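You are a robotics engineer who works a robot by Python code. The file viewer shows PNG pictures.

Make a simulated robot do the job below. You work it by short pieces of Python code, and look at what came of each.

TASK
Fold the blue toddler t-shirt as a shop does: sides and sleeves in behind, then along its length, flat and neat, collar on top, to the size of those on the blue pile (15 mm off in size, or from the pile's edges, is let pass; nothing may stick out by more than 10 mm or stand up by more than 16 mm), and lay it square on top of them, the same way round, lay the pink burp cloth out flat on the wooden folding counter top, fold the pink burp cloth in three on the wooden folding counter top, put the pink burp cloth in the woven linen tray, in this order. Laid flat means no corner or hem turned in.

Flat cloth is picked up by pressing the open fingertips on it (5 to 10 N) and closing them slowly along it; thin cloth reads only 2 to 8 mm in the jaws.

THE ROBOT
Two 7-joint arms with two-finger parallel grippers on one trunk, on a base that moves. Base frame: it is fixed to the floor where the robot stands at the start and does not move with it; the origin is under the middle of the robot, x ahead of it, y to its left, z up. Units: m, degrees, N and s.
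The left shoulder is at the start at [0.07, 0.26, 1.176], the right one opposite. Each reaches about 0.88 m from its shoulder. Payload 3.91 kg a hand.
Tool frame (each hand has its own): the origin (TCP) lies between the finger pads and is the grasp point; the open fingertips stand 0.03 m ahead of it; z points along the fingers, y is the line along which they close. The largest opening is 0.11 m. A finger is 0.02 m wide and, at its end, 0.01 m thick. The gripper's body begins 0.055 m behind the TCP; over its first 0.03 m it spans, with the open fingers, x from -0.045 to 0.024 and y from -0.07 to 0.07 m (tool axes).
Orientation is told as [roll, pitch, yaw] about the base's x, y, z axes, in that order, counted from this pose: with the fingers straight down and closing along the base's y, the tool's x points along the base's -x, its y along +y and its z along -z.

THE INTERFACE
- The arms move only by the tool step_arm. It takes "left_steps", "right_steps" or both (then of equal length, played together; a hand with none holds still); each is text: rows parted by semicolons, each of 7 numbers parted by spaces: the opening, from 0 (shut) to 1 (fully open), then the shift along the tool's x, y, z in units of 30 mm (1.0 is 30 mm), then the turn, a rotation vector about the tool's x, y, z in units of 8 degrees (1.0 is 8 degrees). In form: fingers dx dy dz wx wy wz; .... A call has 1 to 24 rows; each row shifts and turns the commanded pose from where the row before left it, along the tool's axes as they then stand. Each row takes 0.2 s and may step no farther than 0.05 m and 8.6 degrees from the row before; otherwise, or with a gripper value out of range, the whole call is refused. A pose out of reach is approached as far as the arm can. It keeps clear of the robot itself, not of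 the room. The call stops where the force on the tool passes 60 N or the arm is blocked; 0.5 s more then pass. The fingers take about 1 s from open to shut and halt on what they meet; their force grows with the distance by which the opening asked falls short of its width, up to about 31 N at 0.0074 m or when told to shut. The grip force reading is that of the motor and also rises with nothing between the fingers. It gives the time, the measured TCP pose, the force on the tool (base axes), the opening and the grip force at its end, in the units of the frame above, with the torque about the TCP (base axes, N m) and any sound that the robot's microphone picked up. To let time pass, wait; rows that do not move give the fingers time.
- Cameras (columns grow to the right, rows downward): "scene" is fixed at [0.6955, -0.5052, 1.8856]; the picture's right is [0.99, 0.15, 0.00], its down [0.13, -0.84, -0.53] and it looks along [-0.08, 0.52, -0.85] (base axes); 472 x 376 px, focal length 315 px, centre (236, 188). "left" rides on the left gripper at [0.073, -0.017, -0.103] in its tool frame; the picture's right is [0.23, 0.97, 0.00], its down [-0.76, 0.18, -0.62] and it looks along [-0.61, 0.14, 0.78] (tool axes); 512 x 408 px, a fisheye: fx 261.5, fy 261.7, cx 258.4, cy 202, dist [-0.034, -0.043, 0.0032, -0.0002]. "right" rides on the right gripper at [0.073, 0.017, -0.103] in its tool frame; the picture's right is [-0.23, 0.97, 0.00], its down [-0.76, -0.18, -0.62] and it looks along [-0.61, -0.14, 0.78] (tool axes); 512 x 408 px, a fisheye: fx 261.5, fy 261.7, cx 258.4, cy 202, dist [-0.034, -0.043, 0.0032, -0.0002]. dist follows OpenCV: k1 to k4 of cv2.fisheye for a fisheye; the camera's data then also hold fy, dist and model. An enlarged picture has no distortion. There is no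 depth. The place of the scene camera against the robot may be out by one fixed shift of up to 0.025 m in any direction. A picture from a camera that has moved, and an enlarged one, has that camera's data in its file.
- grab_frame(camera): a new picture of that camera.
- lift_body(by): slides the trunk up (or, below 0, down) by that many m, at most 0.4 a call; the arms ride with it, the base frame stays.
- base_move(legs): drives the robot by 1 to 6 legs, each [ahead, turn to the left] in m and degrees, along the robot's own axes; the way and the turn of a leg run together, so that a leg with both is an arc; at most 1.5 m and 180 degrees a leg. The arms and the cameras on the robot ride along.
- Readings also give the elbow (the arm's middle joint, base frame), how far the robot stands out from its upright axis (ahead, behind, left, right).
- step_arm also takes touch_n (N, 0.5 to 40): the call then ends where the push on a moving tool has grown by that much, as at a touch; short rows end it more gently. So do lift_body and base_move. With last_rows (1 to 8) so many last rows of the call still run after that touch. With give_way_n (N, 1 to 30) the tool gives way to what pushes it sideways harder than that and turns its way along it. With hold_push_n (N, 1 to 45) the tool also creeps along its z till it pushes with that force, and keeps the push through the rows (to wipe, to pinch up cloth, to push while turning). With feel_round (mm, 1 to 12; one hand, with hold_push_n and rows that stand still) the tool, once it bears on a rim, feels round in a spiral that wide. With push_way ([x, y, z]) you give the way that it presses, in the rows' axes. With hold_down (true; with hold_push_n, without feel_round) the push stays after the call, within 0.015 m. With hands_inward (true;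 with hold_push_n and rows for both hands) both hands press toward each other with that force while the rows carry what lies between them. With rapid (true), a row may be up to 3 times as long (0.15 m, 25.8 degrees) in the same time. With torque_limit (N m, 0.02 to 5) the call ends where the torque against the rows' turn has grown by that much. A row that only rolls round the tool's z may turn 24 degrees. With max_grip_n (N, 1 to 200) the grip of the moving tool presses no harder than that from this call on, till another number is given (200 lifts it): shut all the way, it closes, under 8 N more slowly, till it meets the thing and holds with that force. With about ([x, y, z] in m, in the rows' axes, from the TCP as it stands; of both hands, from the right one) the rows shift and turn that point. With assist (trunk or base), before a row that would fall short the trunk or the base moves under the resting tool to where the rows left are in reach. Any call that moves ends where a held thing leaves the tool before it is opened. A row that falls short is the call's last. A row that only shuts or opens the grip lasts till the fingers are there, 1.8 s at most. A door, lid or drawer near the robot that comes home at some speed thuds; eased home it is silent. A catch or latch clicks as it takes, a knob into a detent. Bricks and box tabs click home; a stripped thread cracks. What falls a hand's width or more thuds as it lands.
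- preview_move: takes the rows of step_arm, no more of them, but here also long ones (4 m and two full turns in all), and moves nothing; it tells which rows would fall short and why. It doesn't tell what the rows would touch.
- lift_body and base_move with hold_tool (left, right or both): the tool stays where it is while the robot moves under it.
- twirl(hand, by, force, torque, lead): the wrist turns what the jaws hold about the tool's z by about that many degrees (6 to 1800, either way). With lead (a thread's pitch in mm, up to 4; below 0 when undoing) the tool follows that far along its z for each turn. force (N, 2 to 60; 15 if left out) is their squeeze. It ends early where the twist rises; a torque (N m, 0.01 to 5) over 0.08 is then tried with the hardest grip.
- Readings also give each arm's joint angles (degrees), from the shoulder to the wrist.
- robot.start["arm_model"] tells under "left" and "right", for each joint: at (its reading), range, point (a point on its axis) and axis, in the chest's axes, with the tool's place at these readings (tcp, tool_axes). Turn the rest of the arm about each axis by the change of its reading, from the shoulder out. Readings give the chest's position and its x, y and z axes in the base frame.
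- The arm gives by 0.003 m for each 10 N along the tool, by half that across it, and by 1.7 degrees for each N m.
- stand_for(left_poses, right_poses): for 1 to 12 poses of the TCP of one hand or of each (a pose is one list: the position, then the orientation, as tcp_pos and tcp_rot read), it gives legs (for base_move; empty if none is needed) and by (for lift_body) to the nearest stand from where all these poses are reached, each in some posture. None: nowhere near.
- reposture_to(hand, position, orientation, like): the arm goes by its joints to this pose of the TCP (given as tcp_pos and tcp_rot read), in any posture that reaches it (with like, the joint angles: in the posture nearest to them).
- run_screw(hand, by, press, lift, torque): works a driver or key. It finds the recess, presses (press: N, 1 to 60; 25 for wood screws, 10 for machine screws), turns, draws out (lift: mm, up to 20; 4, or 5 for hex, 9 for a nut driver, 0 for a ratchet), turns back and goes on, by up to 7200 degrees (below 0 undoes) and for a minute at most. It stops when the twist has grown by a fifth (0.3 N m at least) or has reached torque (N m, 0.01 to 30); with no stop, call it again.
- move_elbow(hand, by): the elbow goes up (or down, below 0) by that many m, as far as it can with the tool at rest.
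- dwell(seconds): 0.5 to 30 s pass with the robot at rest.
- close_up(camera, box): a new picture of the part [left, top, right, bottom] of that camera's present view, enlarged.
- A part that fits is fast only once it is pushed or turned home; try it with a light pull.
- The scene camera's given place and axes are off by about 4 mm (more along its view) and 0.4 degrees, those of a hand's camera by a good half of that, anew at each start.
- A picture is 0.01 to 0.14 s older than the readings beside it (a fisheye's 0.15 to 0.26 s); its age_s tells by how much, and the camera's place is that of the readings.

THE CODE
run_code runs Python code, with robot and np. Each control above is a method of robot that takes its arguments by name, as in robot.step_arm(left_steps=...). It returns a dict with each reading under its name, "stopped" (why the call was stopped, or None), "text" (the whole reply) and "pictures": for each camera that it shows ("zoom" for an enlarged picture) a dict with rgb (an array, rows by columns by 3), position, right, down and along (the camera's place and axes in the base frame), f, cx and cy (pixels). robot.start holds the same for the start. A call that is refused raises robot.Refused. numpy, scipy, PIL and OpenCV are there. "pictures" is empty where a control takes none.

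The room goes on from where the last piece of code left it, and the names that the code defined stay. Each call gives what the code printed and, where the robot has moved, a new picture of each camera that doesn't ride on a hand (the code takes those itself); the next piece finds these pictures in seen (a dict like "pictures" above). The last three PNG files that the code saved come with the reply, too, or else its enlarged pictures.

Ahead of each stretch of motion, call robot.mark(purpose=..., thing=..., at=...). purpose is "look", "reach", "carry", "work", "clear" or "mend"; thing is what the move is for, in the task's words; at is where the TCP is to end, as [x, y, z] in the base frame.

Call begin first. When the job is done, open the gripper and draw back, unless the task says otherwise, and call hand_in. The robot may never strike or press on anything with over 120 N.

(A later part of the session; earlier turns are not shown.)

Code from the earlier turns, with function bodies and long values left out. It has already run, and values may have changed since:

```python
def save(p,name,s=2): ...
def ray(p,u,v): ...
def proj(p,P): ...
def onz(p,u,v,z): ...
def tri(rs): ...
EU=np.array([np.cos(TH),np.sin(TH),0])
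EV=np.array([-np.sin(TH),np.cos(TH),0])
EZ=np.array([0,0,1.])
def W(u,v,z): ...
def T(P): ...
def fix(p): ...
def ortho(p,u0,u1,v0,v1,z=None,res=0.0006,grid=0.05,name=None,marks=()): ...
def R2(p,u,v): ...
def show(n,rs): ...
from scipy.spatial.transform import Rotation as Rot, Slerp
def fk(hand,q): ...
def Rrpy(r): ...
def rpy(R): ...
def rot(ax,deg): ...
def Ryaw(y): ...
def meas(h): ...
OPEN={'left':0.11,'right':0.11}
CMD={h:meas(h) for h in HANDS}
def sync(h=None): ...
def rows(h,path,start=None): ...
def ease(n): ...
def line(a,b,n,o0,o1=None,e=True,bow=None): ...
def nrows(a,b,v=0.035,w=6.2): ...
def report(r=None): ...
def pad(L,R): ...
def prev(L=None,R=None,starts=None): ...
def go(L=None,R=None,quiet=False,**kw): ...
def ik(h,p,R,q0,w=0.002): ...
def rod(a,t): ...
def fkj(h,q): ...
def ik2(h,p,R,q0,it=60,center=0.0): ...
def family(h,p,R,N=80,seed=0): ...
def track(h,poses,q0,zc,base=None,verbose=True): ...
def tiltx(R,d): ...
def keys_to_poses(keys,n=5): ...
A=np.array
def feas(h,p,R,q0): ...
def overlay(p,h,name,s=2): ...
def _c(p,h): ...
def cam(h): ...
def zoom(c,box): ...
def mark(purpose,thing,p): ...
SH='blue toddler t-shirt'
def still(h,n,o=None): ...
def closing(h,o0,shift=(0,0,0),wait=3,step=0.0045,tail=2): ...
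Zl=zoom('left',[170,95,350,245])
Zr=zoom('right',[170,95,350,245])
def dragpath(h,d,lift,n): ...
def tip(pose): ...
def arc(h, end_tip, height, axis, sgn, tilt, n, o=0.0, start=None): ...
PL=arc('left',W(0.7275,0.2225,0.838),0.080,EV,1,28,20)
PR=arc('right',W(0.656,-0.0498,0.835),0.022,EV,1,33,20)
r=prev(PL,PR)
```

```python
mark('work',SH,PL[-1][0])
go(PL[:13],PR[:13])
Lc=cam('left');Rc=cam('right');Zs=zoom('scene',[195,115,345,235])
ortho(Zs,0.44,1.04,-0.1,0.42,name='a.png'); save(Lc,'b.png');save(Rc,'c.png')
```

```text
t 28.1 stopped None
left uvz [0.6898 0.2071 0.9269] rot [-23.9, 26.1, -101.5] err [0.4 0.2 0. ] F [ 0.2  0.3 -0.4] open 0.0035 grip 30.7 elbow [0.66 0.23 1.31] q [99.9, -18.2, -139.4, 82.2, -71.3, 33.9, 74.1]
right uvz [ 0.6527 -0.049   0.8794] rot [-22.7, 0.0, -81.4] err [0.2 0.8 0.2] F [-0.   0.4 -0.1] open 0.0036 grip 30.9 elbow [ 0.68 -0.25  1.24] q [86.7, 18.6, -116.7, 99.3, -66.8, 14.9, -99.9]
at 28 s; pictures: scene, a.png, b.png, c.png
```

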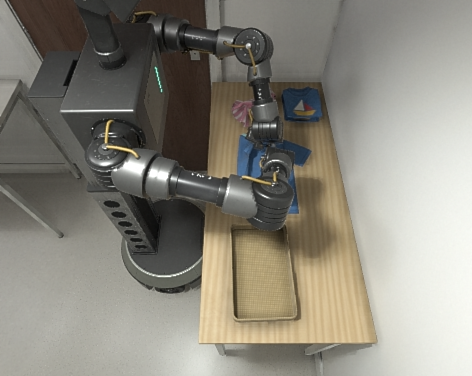

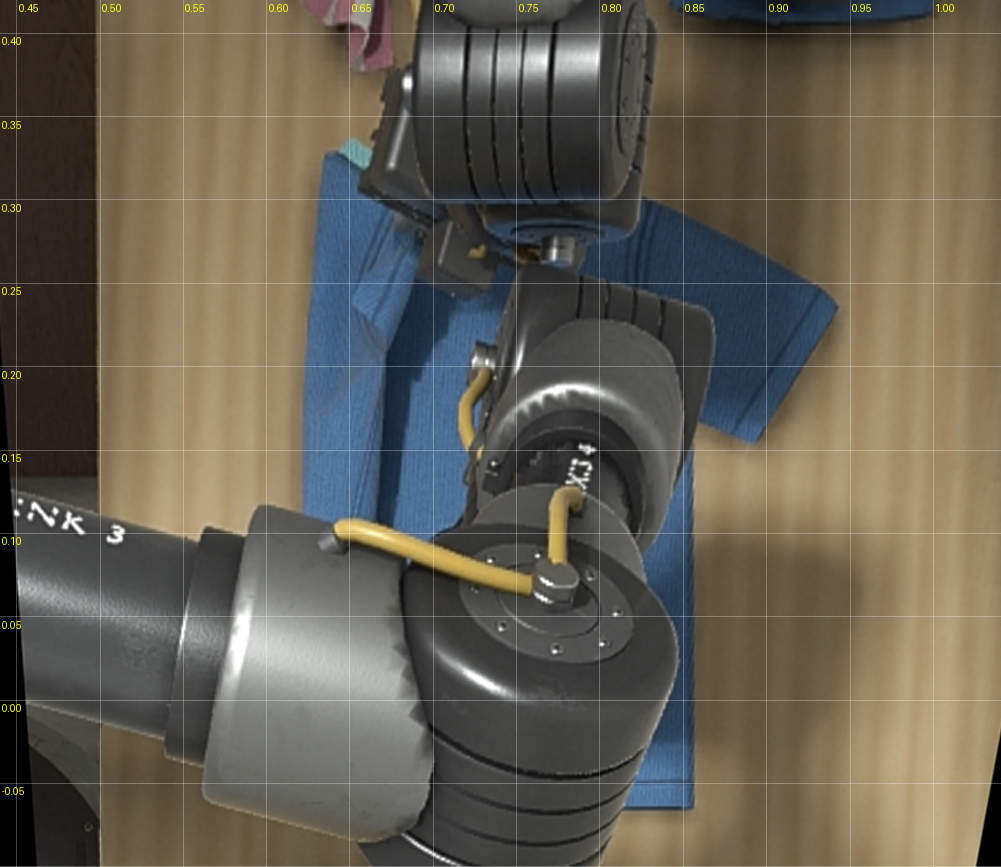

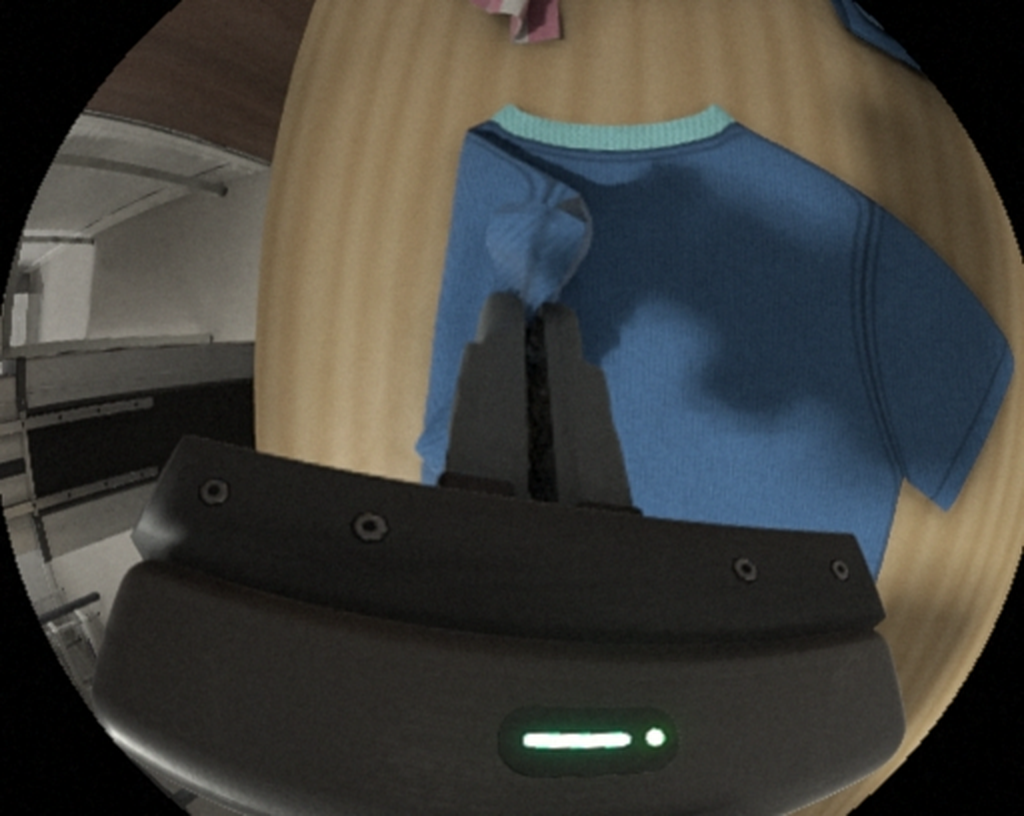

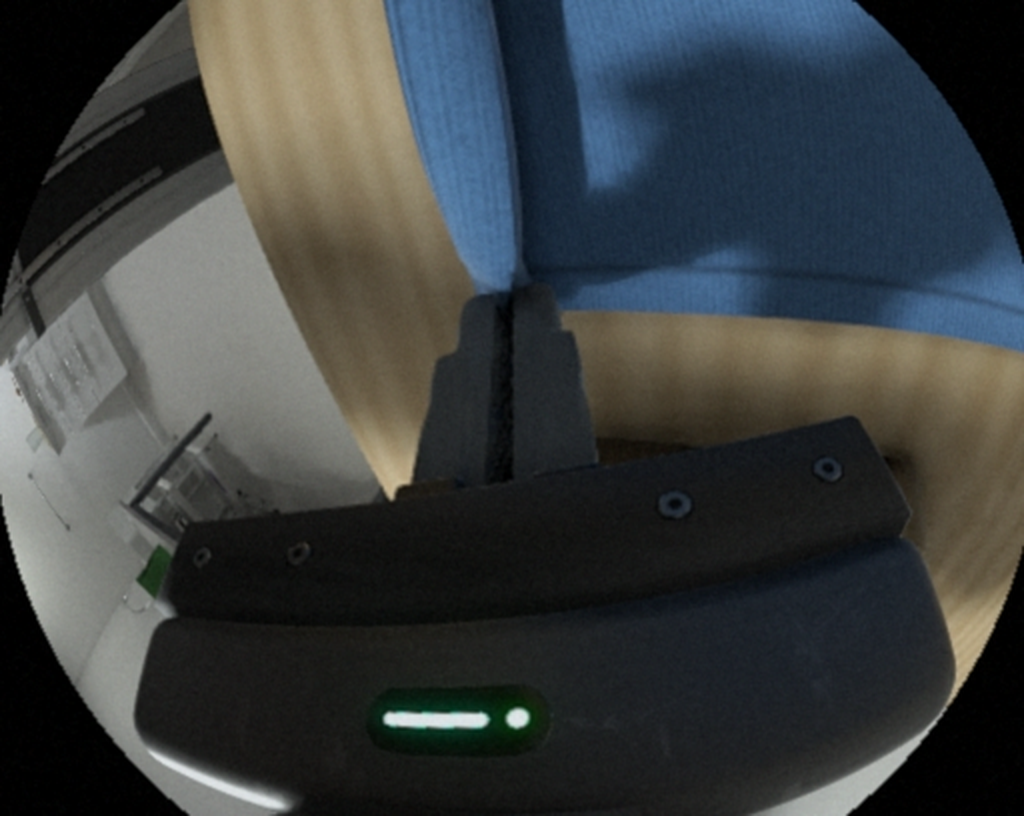

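```python
go(PL[13:],PR[13:])
Lc=cam('left');Rc=cam('right');Zs=zoom('scene',[195,115,345,235])
ortho(Zs,0.44,1.04,-0.1,0.42,z=0.825,name='a.png'); save(Lc,'b.png');save(Rc,'c.png')
```

```text
t 31.7 stopped None
left uvz [0.7403 0.2149 0.8653] rot [-27.9, 0.0, -113.8] err [ 1.  -0.   0.8] F [-0.1 -0.4 -0.5] open 0.0035 grip 31.3 elbow [0.68 0.27 1.24] q [88.3, -11.2, -139.8, 59.3, -68.6, 39.9, 34.4]
right uvz [ 0.6727 -0.0499  0.8599] rot [-32.8, 0.3, -81.5] err [ 0.3 -0.1 -0.3] F [0.3 0.7 0.5] open 0.0035 grip 30.9 elbow [ 0.69 -0.21  1.22] q [83.9, 12.8, -120.8, 81.1, -69.1, 29.6, -112.6]
at 32 s; pictures: scene, a.png, b.png, c.png
```

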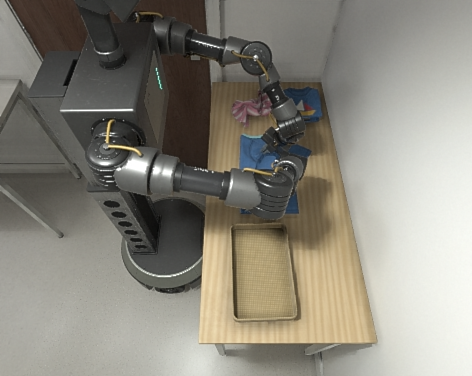

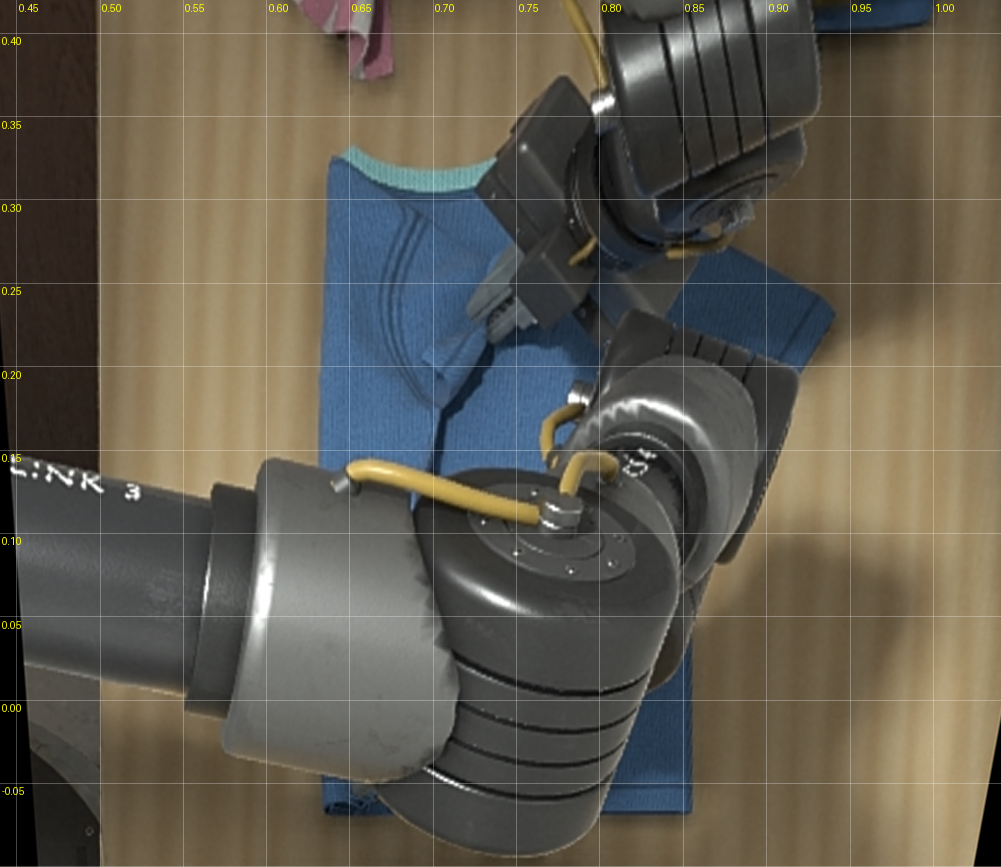

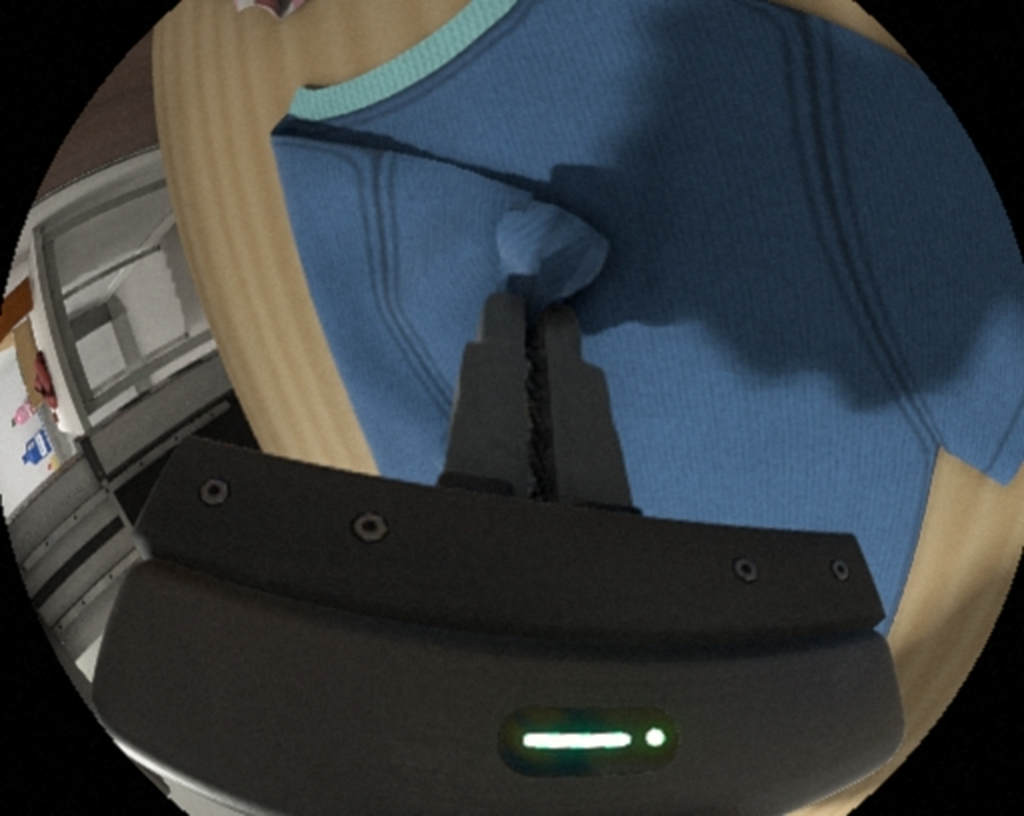

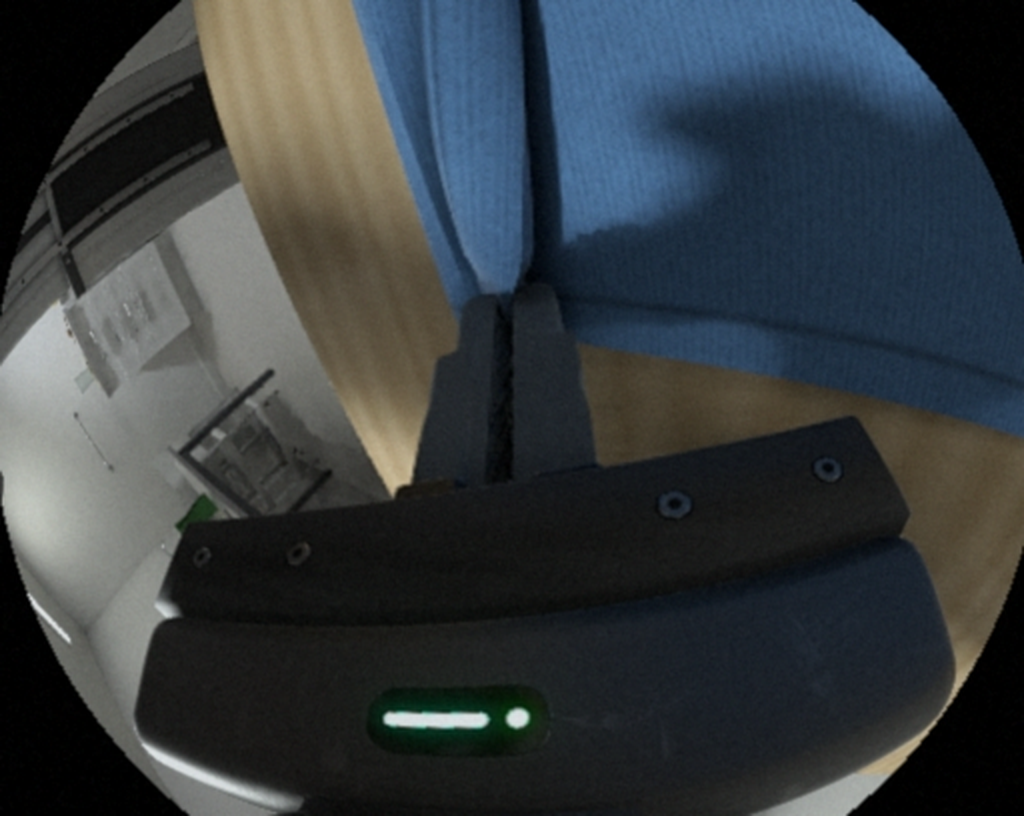

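```python
Za=zoom('scene',[228,185,288,230]); Zb=zoom('right',[150,0,330,180]); Zc=zoom('left',[115,20,315,190])
save(Za,'a.png');save(Zb,'b.png');save(Zc,'c.png')
print(T(onz(Lc,136,66,0.825)),T(onz(Lc,189,236,0.825)),T(onz(Rc,177,2,0.825)),T(onz(Rc,227,155,0.825)))
print(T(onz(Lc,470,222,0.823)),T(onz(Lc,152,43,0.823)))
```

```text
[0.63045887 0.32199605 0.825     ] [0.61932573 0.15687615 0.825     ] [0.62102747 0.05943688 0.825     ] [ 0.62223502 -0.05476701  0.825     ]
[0.85529991 0.17113925 0.823     ] [0.65501629 0.33234228 0.823     ]
at 32 s; pictures: a.png, b.png, c.png
```

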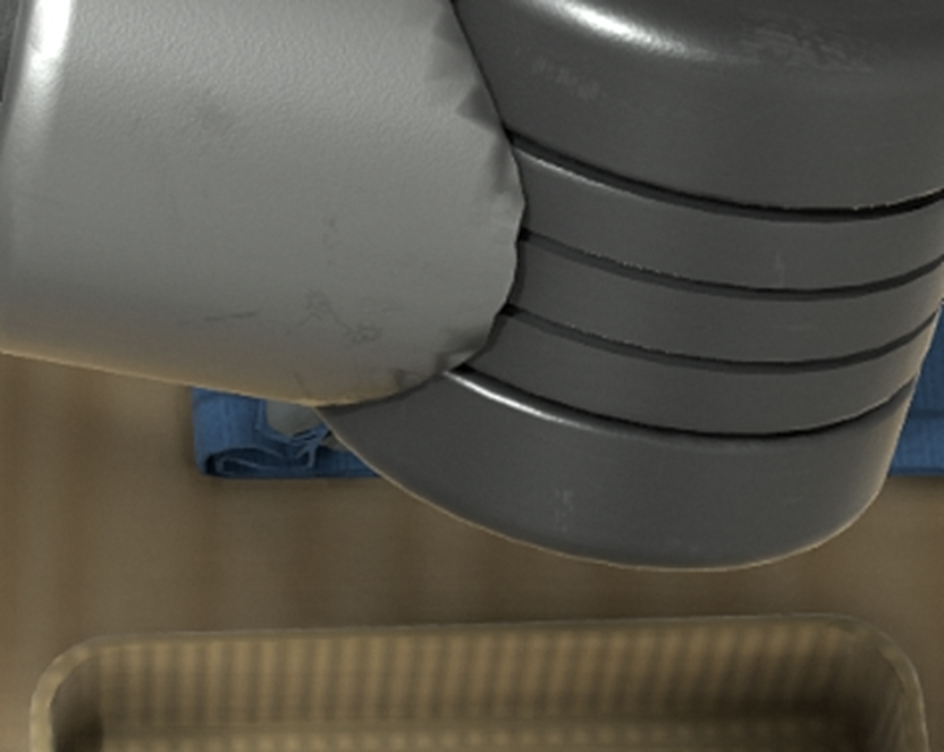

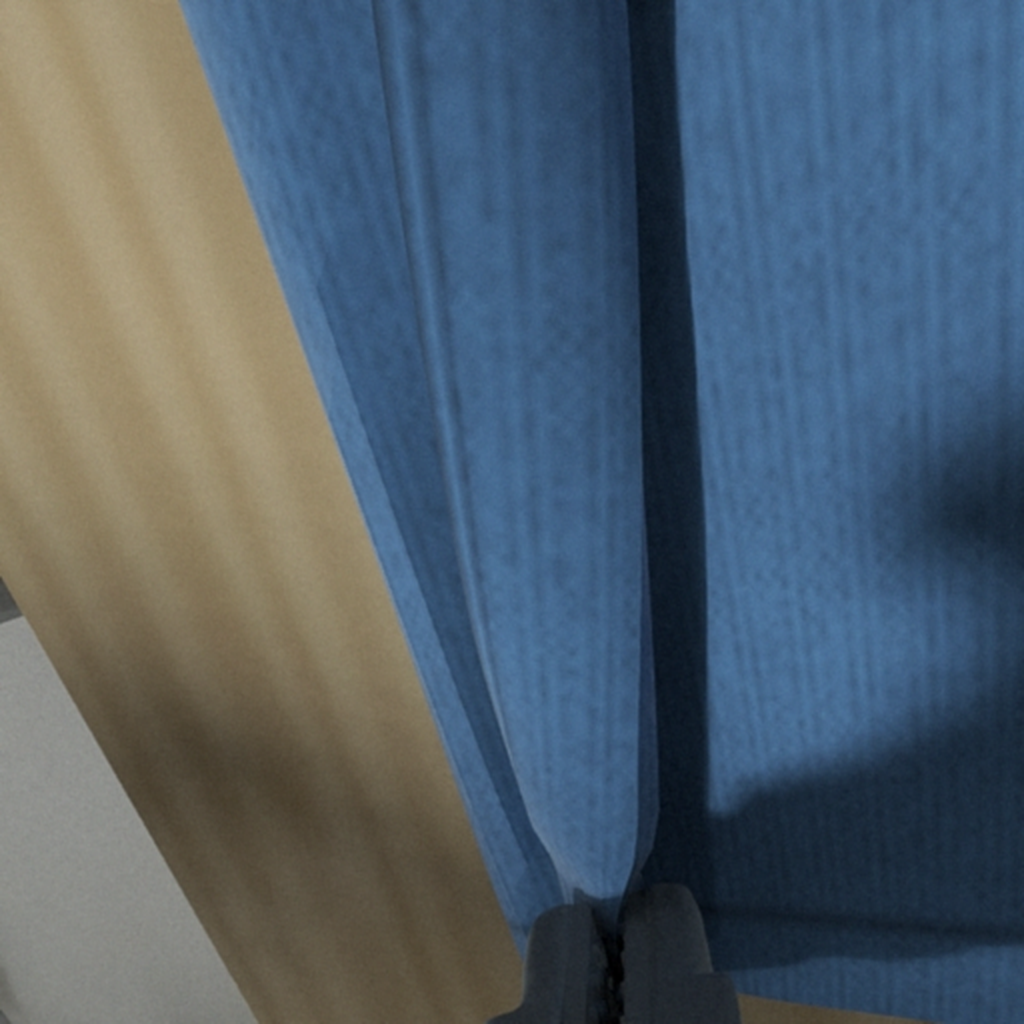

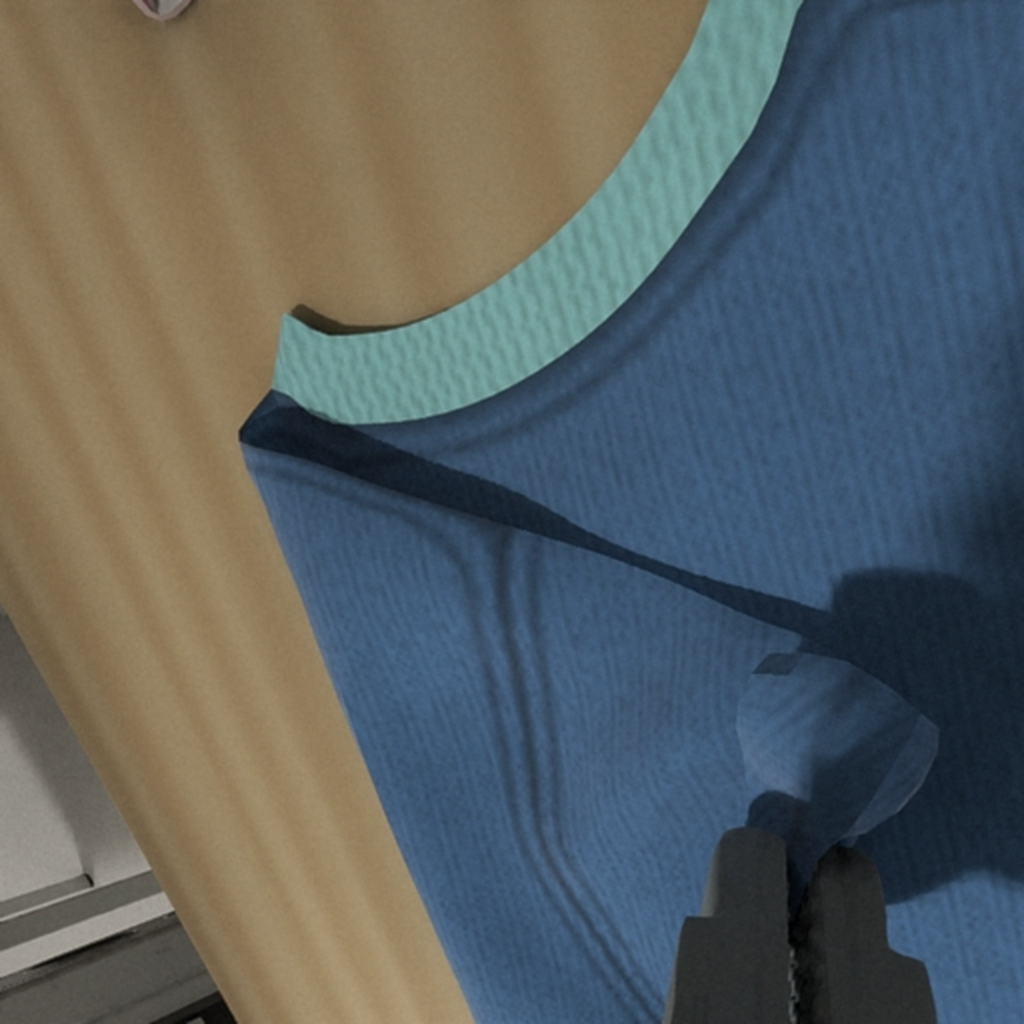

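```python
def shift(h,d,n=4,o=None,bow=None):
    p,R=CMD[h]; return line((p,R),(p+A(d),R),n,OPEN[h],o,bow=bow)
PL=shift('left',-0.024*EU,5,bow=0.006*EZ); PR=shift('right',-0.019*EU+0.003*EZ,5,bow=0.003*EZ)
mark('work',SH,PL[-1][0]); go(PL,PR)
Lc=cam('left');Rc=cam('right');Zs=zoom('scene',[195,115,345,235])
ortho(Zs,0.44,1.04,-0.1,0.42,z=0.825,name='a.png'); save(zoom('scene',[228,185,288,230]),'b.png');save(Rc,'c.png')
```

```text
t 33.2 stopped None
left uvz [0.7162 0.2149 0.8643] rot [-27.9, 0.0, -113.8] err [ 0.8 -0.  -0.2] F [-0.  -0.2 -0.5] open 0.0035 grip 30.9 elbow [0.68 0.29 1.25] q [88.9, -8.0, -135.1, 67.8, -68.7, 34.1, 39.7]
right uvz [ 0.6538 -0.0496  0.8627] rot [-32.7, 0.2, -81.5] err [ 0.5  0.2 -0.5] F [0.4 0.5 0. ] open 0.0035 grip 31.2 elbow [ 0.69 -0.22  1.22] q [83.6, 14.8, -119.2, 86.8, -68.8, 26.8, -108.9]
at 33 s; pictures: scene, a.png, b.png, c.png
```

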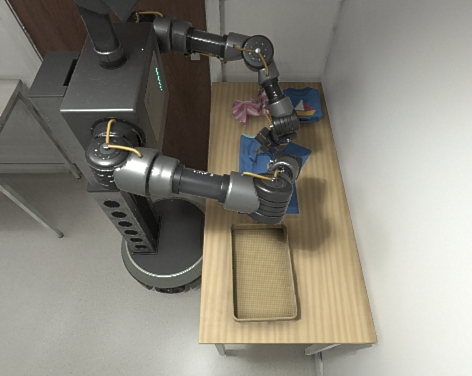

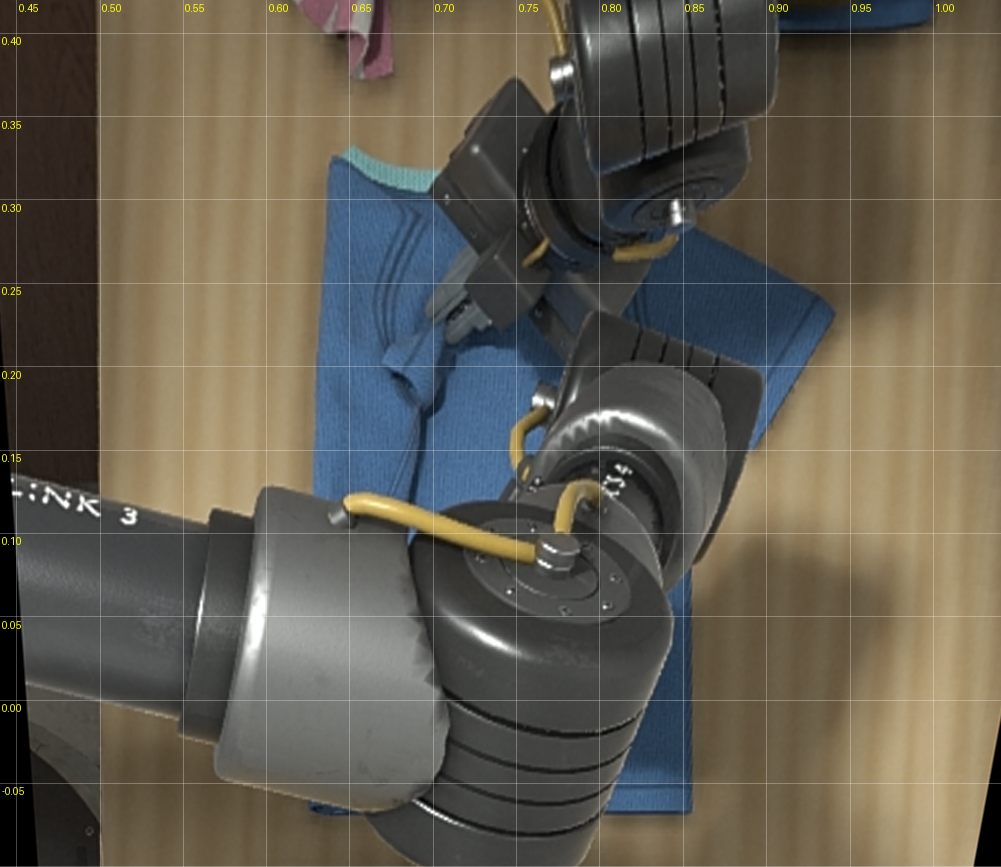

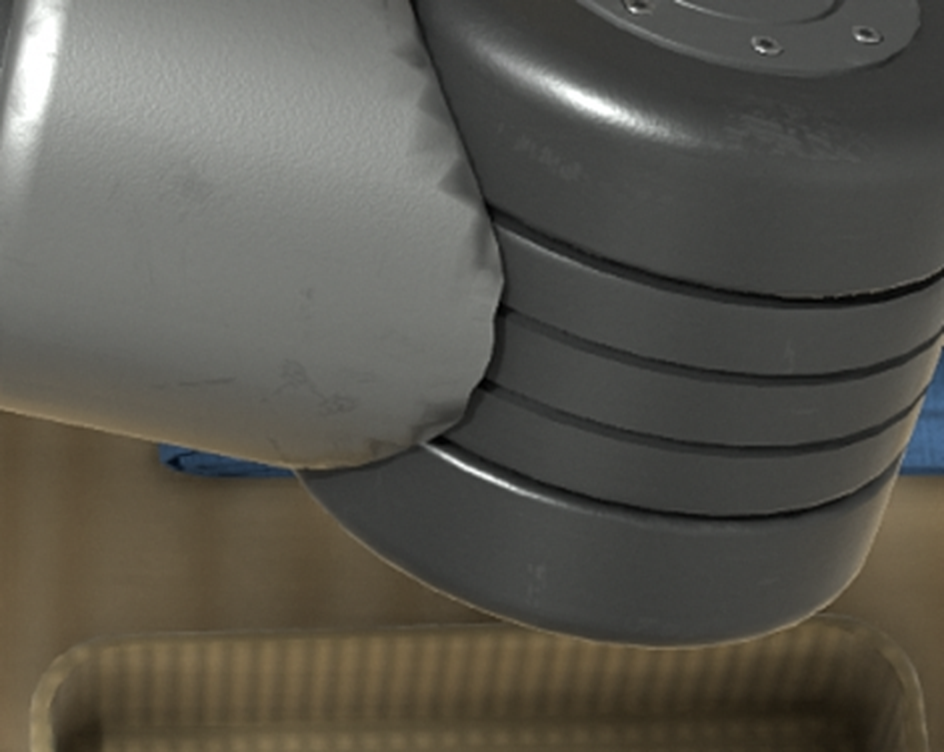

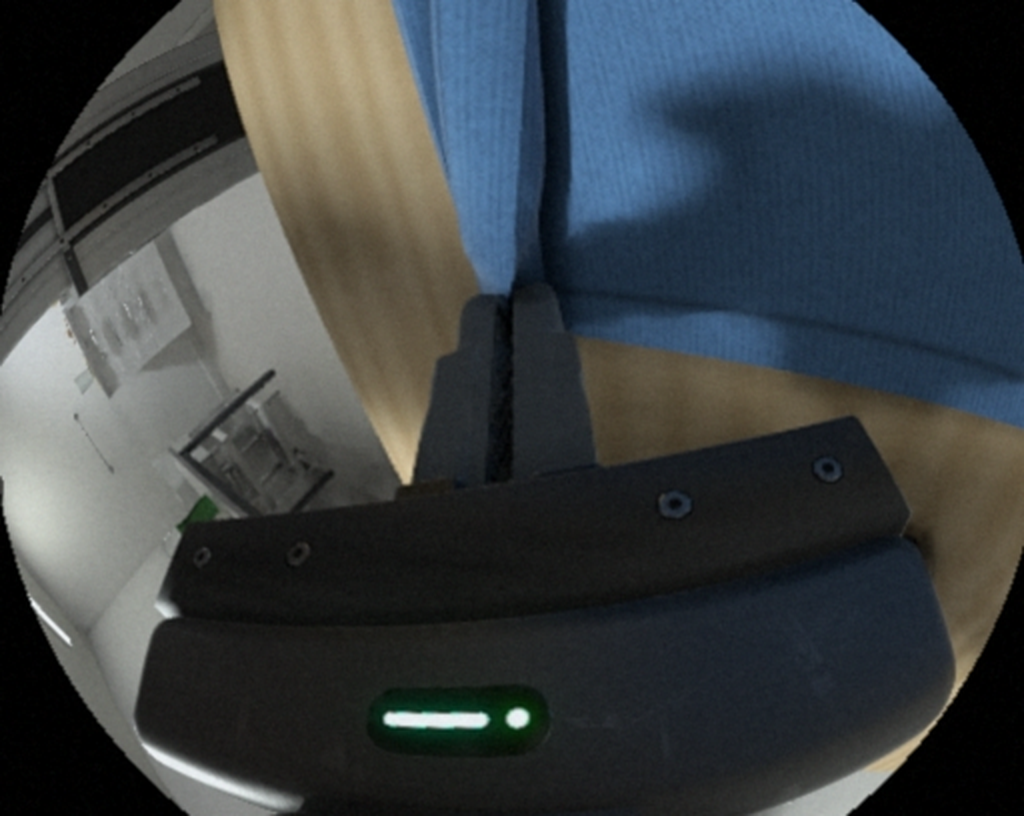

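```python
def tipline(h,t1,R1,n,o=None,bow=None,start=None):
    p,R=start or CMD[h]; t0=tip((p,R)); o0=OPEN[h]
    return [(t-0.03*Q[:,2],Q,oo) for t,Q,oo in line((t0,R),(A(t1),R1),n,o0,o,bow=bow)]
RLend=CMD['left'][1].copy()
Rup=tiltx(Ryaw(-100),10)
PL=tipline('left',W(0.622,0.2335,0.897),Rup,8,bow=W(0.014,0,0.016))
mark('mend',SH,PL[-1][0]); prev(PL); go(PL)
Lc=cam('left');Zs=zoom('scene',[195,115,345,235])
ortho(Zs,0.44,1.04,-0.1,0.42,z=0.825,name='a.png'); save(Lc,'b.png'); ortho(Lc,0.54,0.9,0.12,0.38,z=0.825,res=0.0004,grid=0.02,name='c.png');
```

```text
every row is in reach
t 35.3 stopped None
left uvz [0.6272 0.2323 0.9267] rot [-9.9, -0.2, -91.4] err [ 0.  -0.3  0.2] F [-0.1 -0.4 -0.3] open 0.0035 grip 30.9 elbow [0.68 0.44 1.29] q [95.1, 14.5, -117.3, 117.0, -64.4, 3.0, 88.9]
right uvz [ 0.6538 -0.0497  0.8627] rot [-32.8, 0.2, -81.5] err [ 0.5  0.1 -0.5] F [ 0.3  0.9 -0.1] open 0.0035 grip 31.1 elbow [ 0.69 -0.22  1.22] q [83.9, 14.9, -119.1, 87.1, -68.9, 27.0, -108.7]
at 36 s; pictures: scene, a.png, b.png, c.png
```

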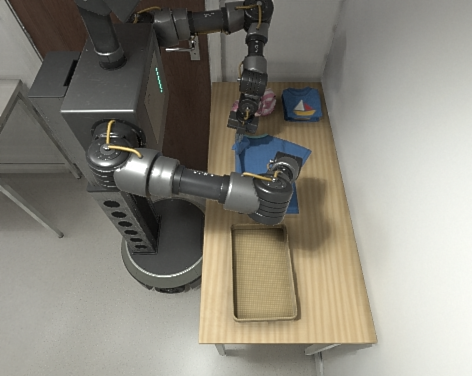

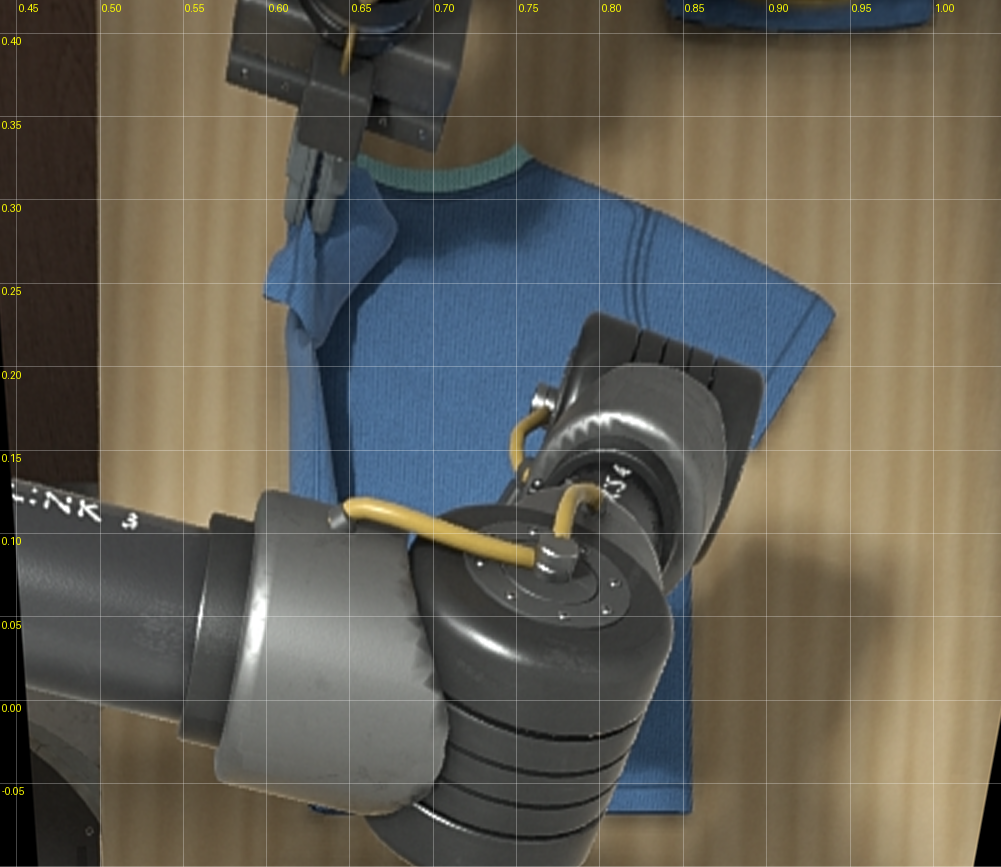

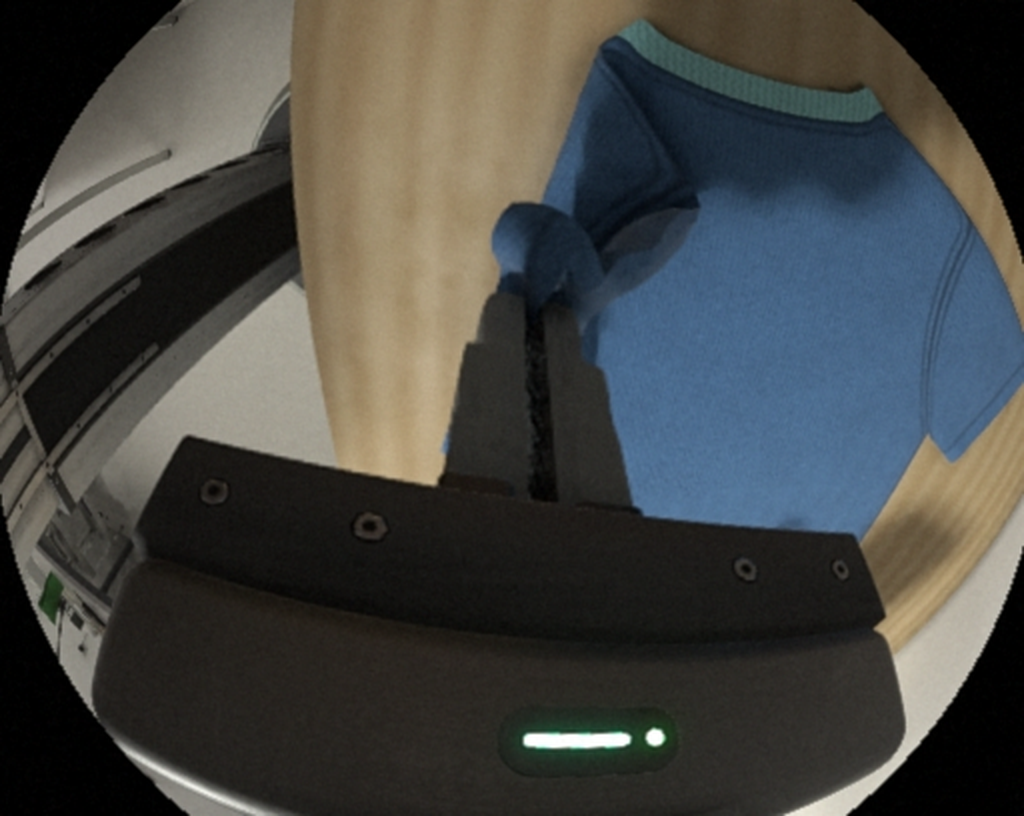

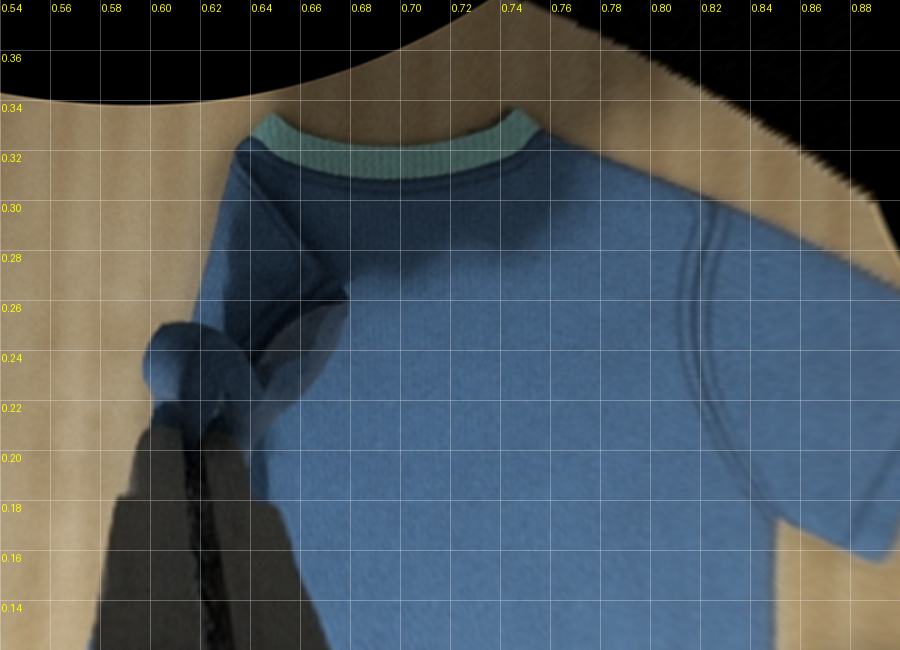

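```python
PL=tipline('left',W(0.548,0.226,0.884),Ryaw(-72),7,bow=W(-0.004,0,0.012))
mark('mend',SH,PL[-1][0]); r=prev(PL); go(PL)
Lc=cam('left');Zs=zoom('scene',[195,115,345,235])
ortho(Zs,0.44,1.04,-0.1,0.42,z=0.825,name='a.png'); save(Lc,'b.png'); ortho(Lc,0.54,0.9,0.12,0.38,z=0.825,res=0.0004,grid=0.02,name='c.png');
```

```text
every row is in reach
t 37.3 stopped None
left uvz [0.5489 0.226  0.914 ] rot [-0.3, -0.3, -63.5] err [0.9 0.  0. ] F [ 0.1 -0.4 -0.1] open 0.0034 grip 31.0 elbow [0.69 0.39 1.27] q [91.0, 8.2, -118.5, 136.3, -68.4, -19.4, 141.1]
right uvz [ 0.6537 -0.0496  0.8627] rot [-32.8, 0.2, -81.5] err [ 0.4  0.2 -0.5] F [0.2 1.  0.1] open 0.0036 grip 30.8 elbow [ 0.69 -0.22  1.22] q [83.9, 14.9, -119.1, 87.1, -68.9, 27.0, -108.7]
at 38 s; pictures: scene, a.png, b.png, c.png
```

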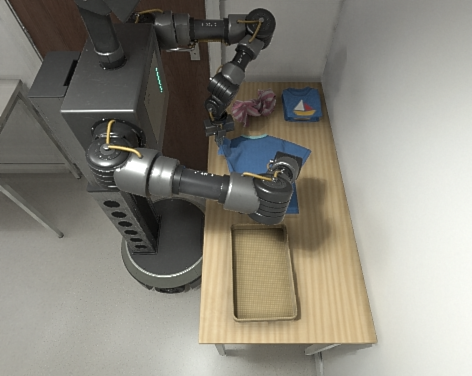

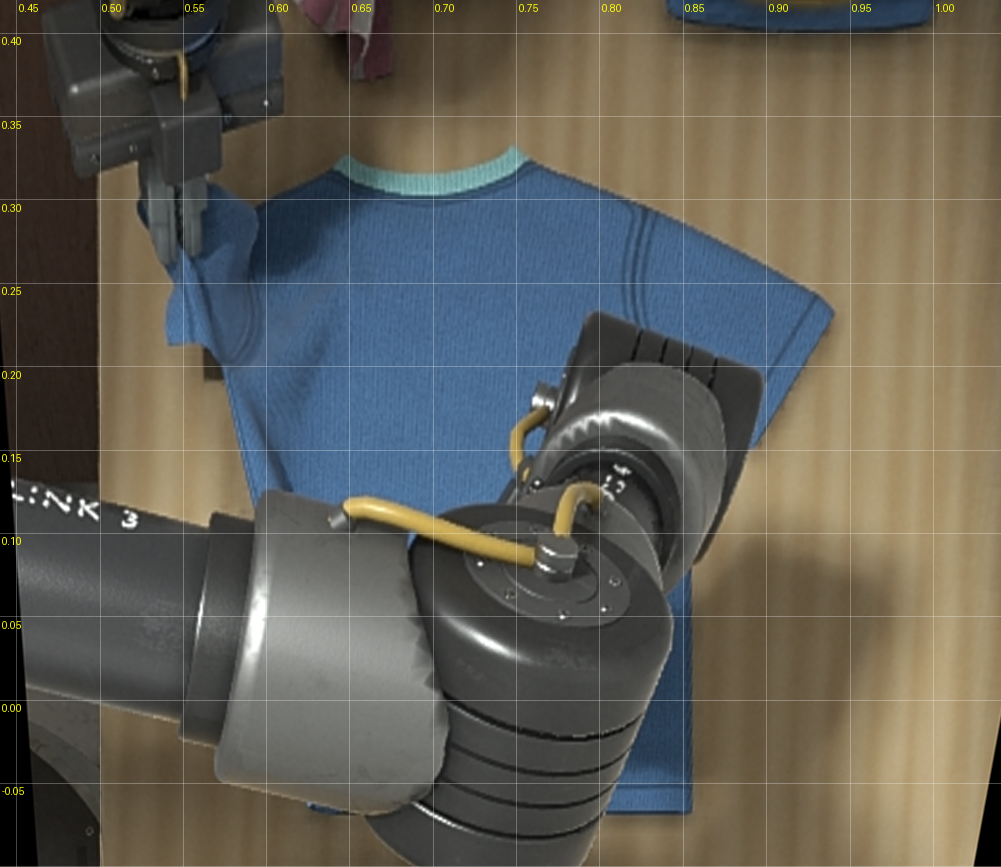

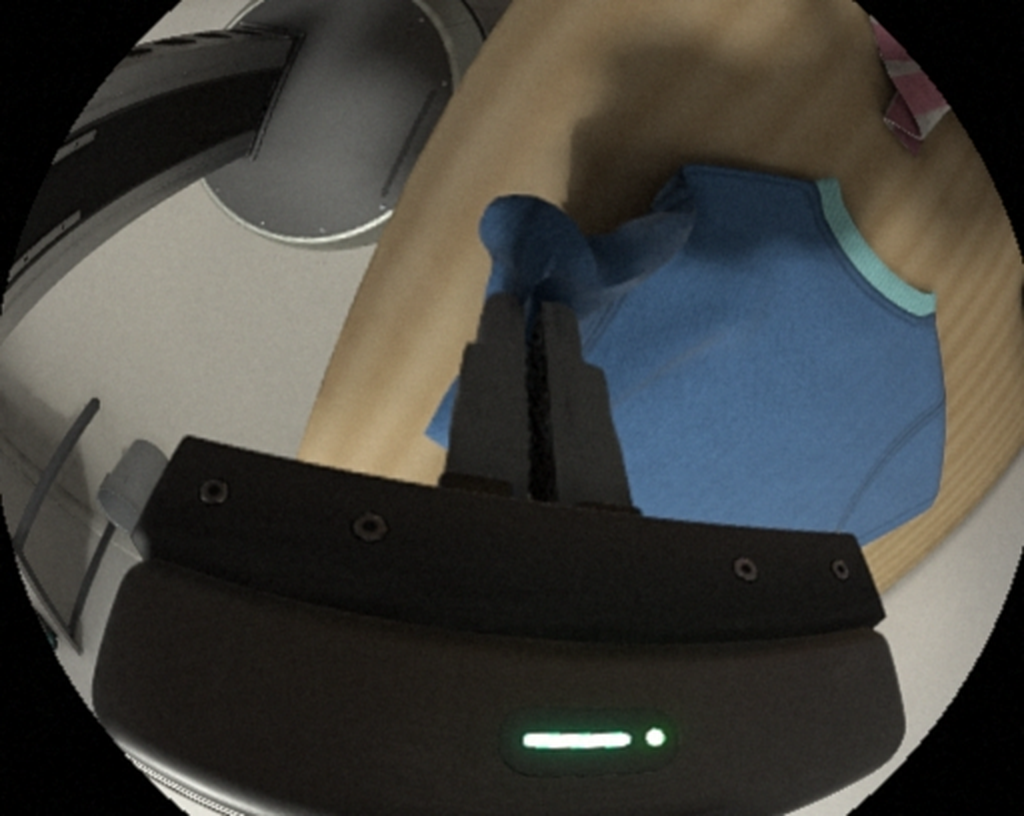

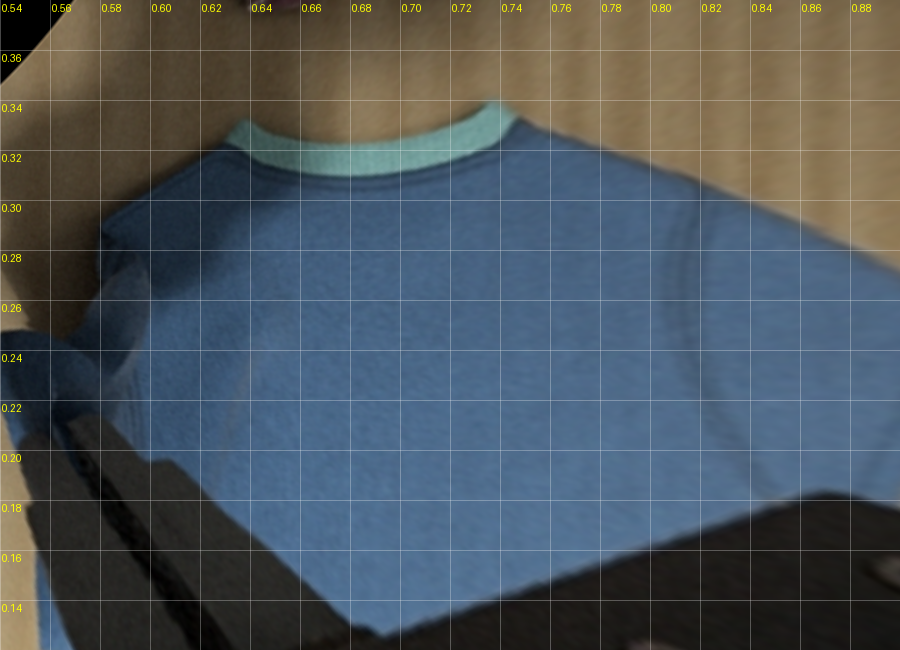

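```python
t0=T(tip(CMD['left'])); R0_=CMD['left'][1]; R1_=RLend
w=Rot.from_matrix(R1_@R0_.T).as_rotvec(); PL=[]
a0=np.arctan2(t0[2]-0.824,0.6175-t0[0]); r0=np.hypot(t0[2]-0.824,0.6175-t0[0]); a1=np.radians(170); r1=0.083
for s in ease(14):
    a=a0+(a1-a0)*s; rr=r0+(r1-r0)*min(1,s*1.5); Q=Rot.from_rotvec(w*s).as_matrix()@R0_
    t=W(0.6175-rr*np.cos(a),t0[1]+(0.234-t0[1])*min(1,2*s),0.824+rr*np.sin(a)); PL.append((t-0.03*Q[:,2],Q,0))
mark('work',SH,PL[-1][0]); r=prev(PL); go(PL[:9])
Lc=cam('left');Zs=zoom('scene',[195,115,345,235])
ortho(Zs,0.44,1.04,-0.1,0.42,z=0.825,name='a.png'); save(Lc,'b.png'); print(T(tip(CMD['left'])))
```

```text
every row is in reach
t 39.9 stopped None
left uvz [0.6799 0.2299 0.9167] rot [-19.0, 2.5, -98.0] err [0.6 0.  0.3] F [-0.1 -0.4 -0.4] open 0.0034 grip 30.8 elbow [0.69 0.39 1.29] q [94.6, 7.2, -121.3, 95.5, -68.1, 18.7, 69.0]
right uvz [ 0.6539 -0.0496  0.8627] rot [-32.8, 0.2, -81.5] err [ 0.6  0.2 -0.5] F [ 0.4  0.8 -0.2] open 0.0035 grip 31.2 elbow [ 0.69 -0.22  1.22] q [83.7, 14.8, -119.2, 86.8, -68.8, 26.9, -108.9]
[0.67014614 0.234      0.88816685]
at 40 s; pictures: scene, a.png, b.png
```

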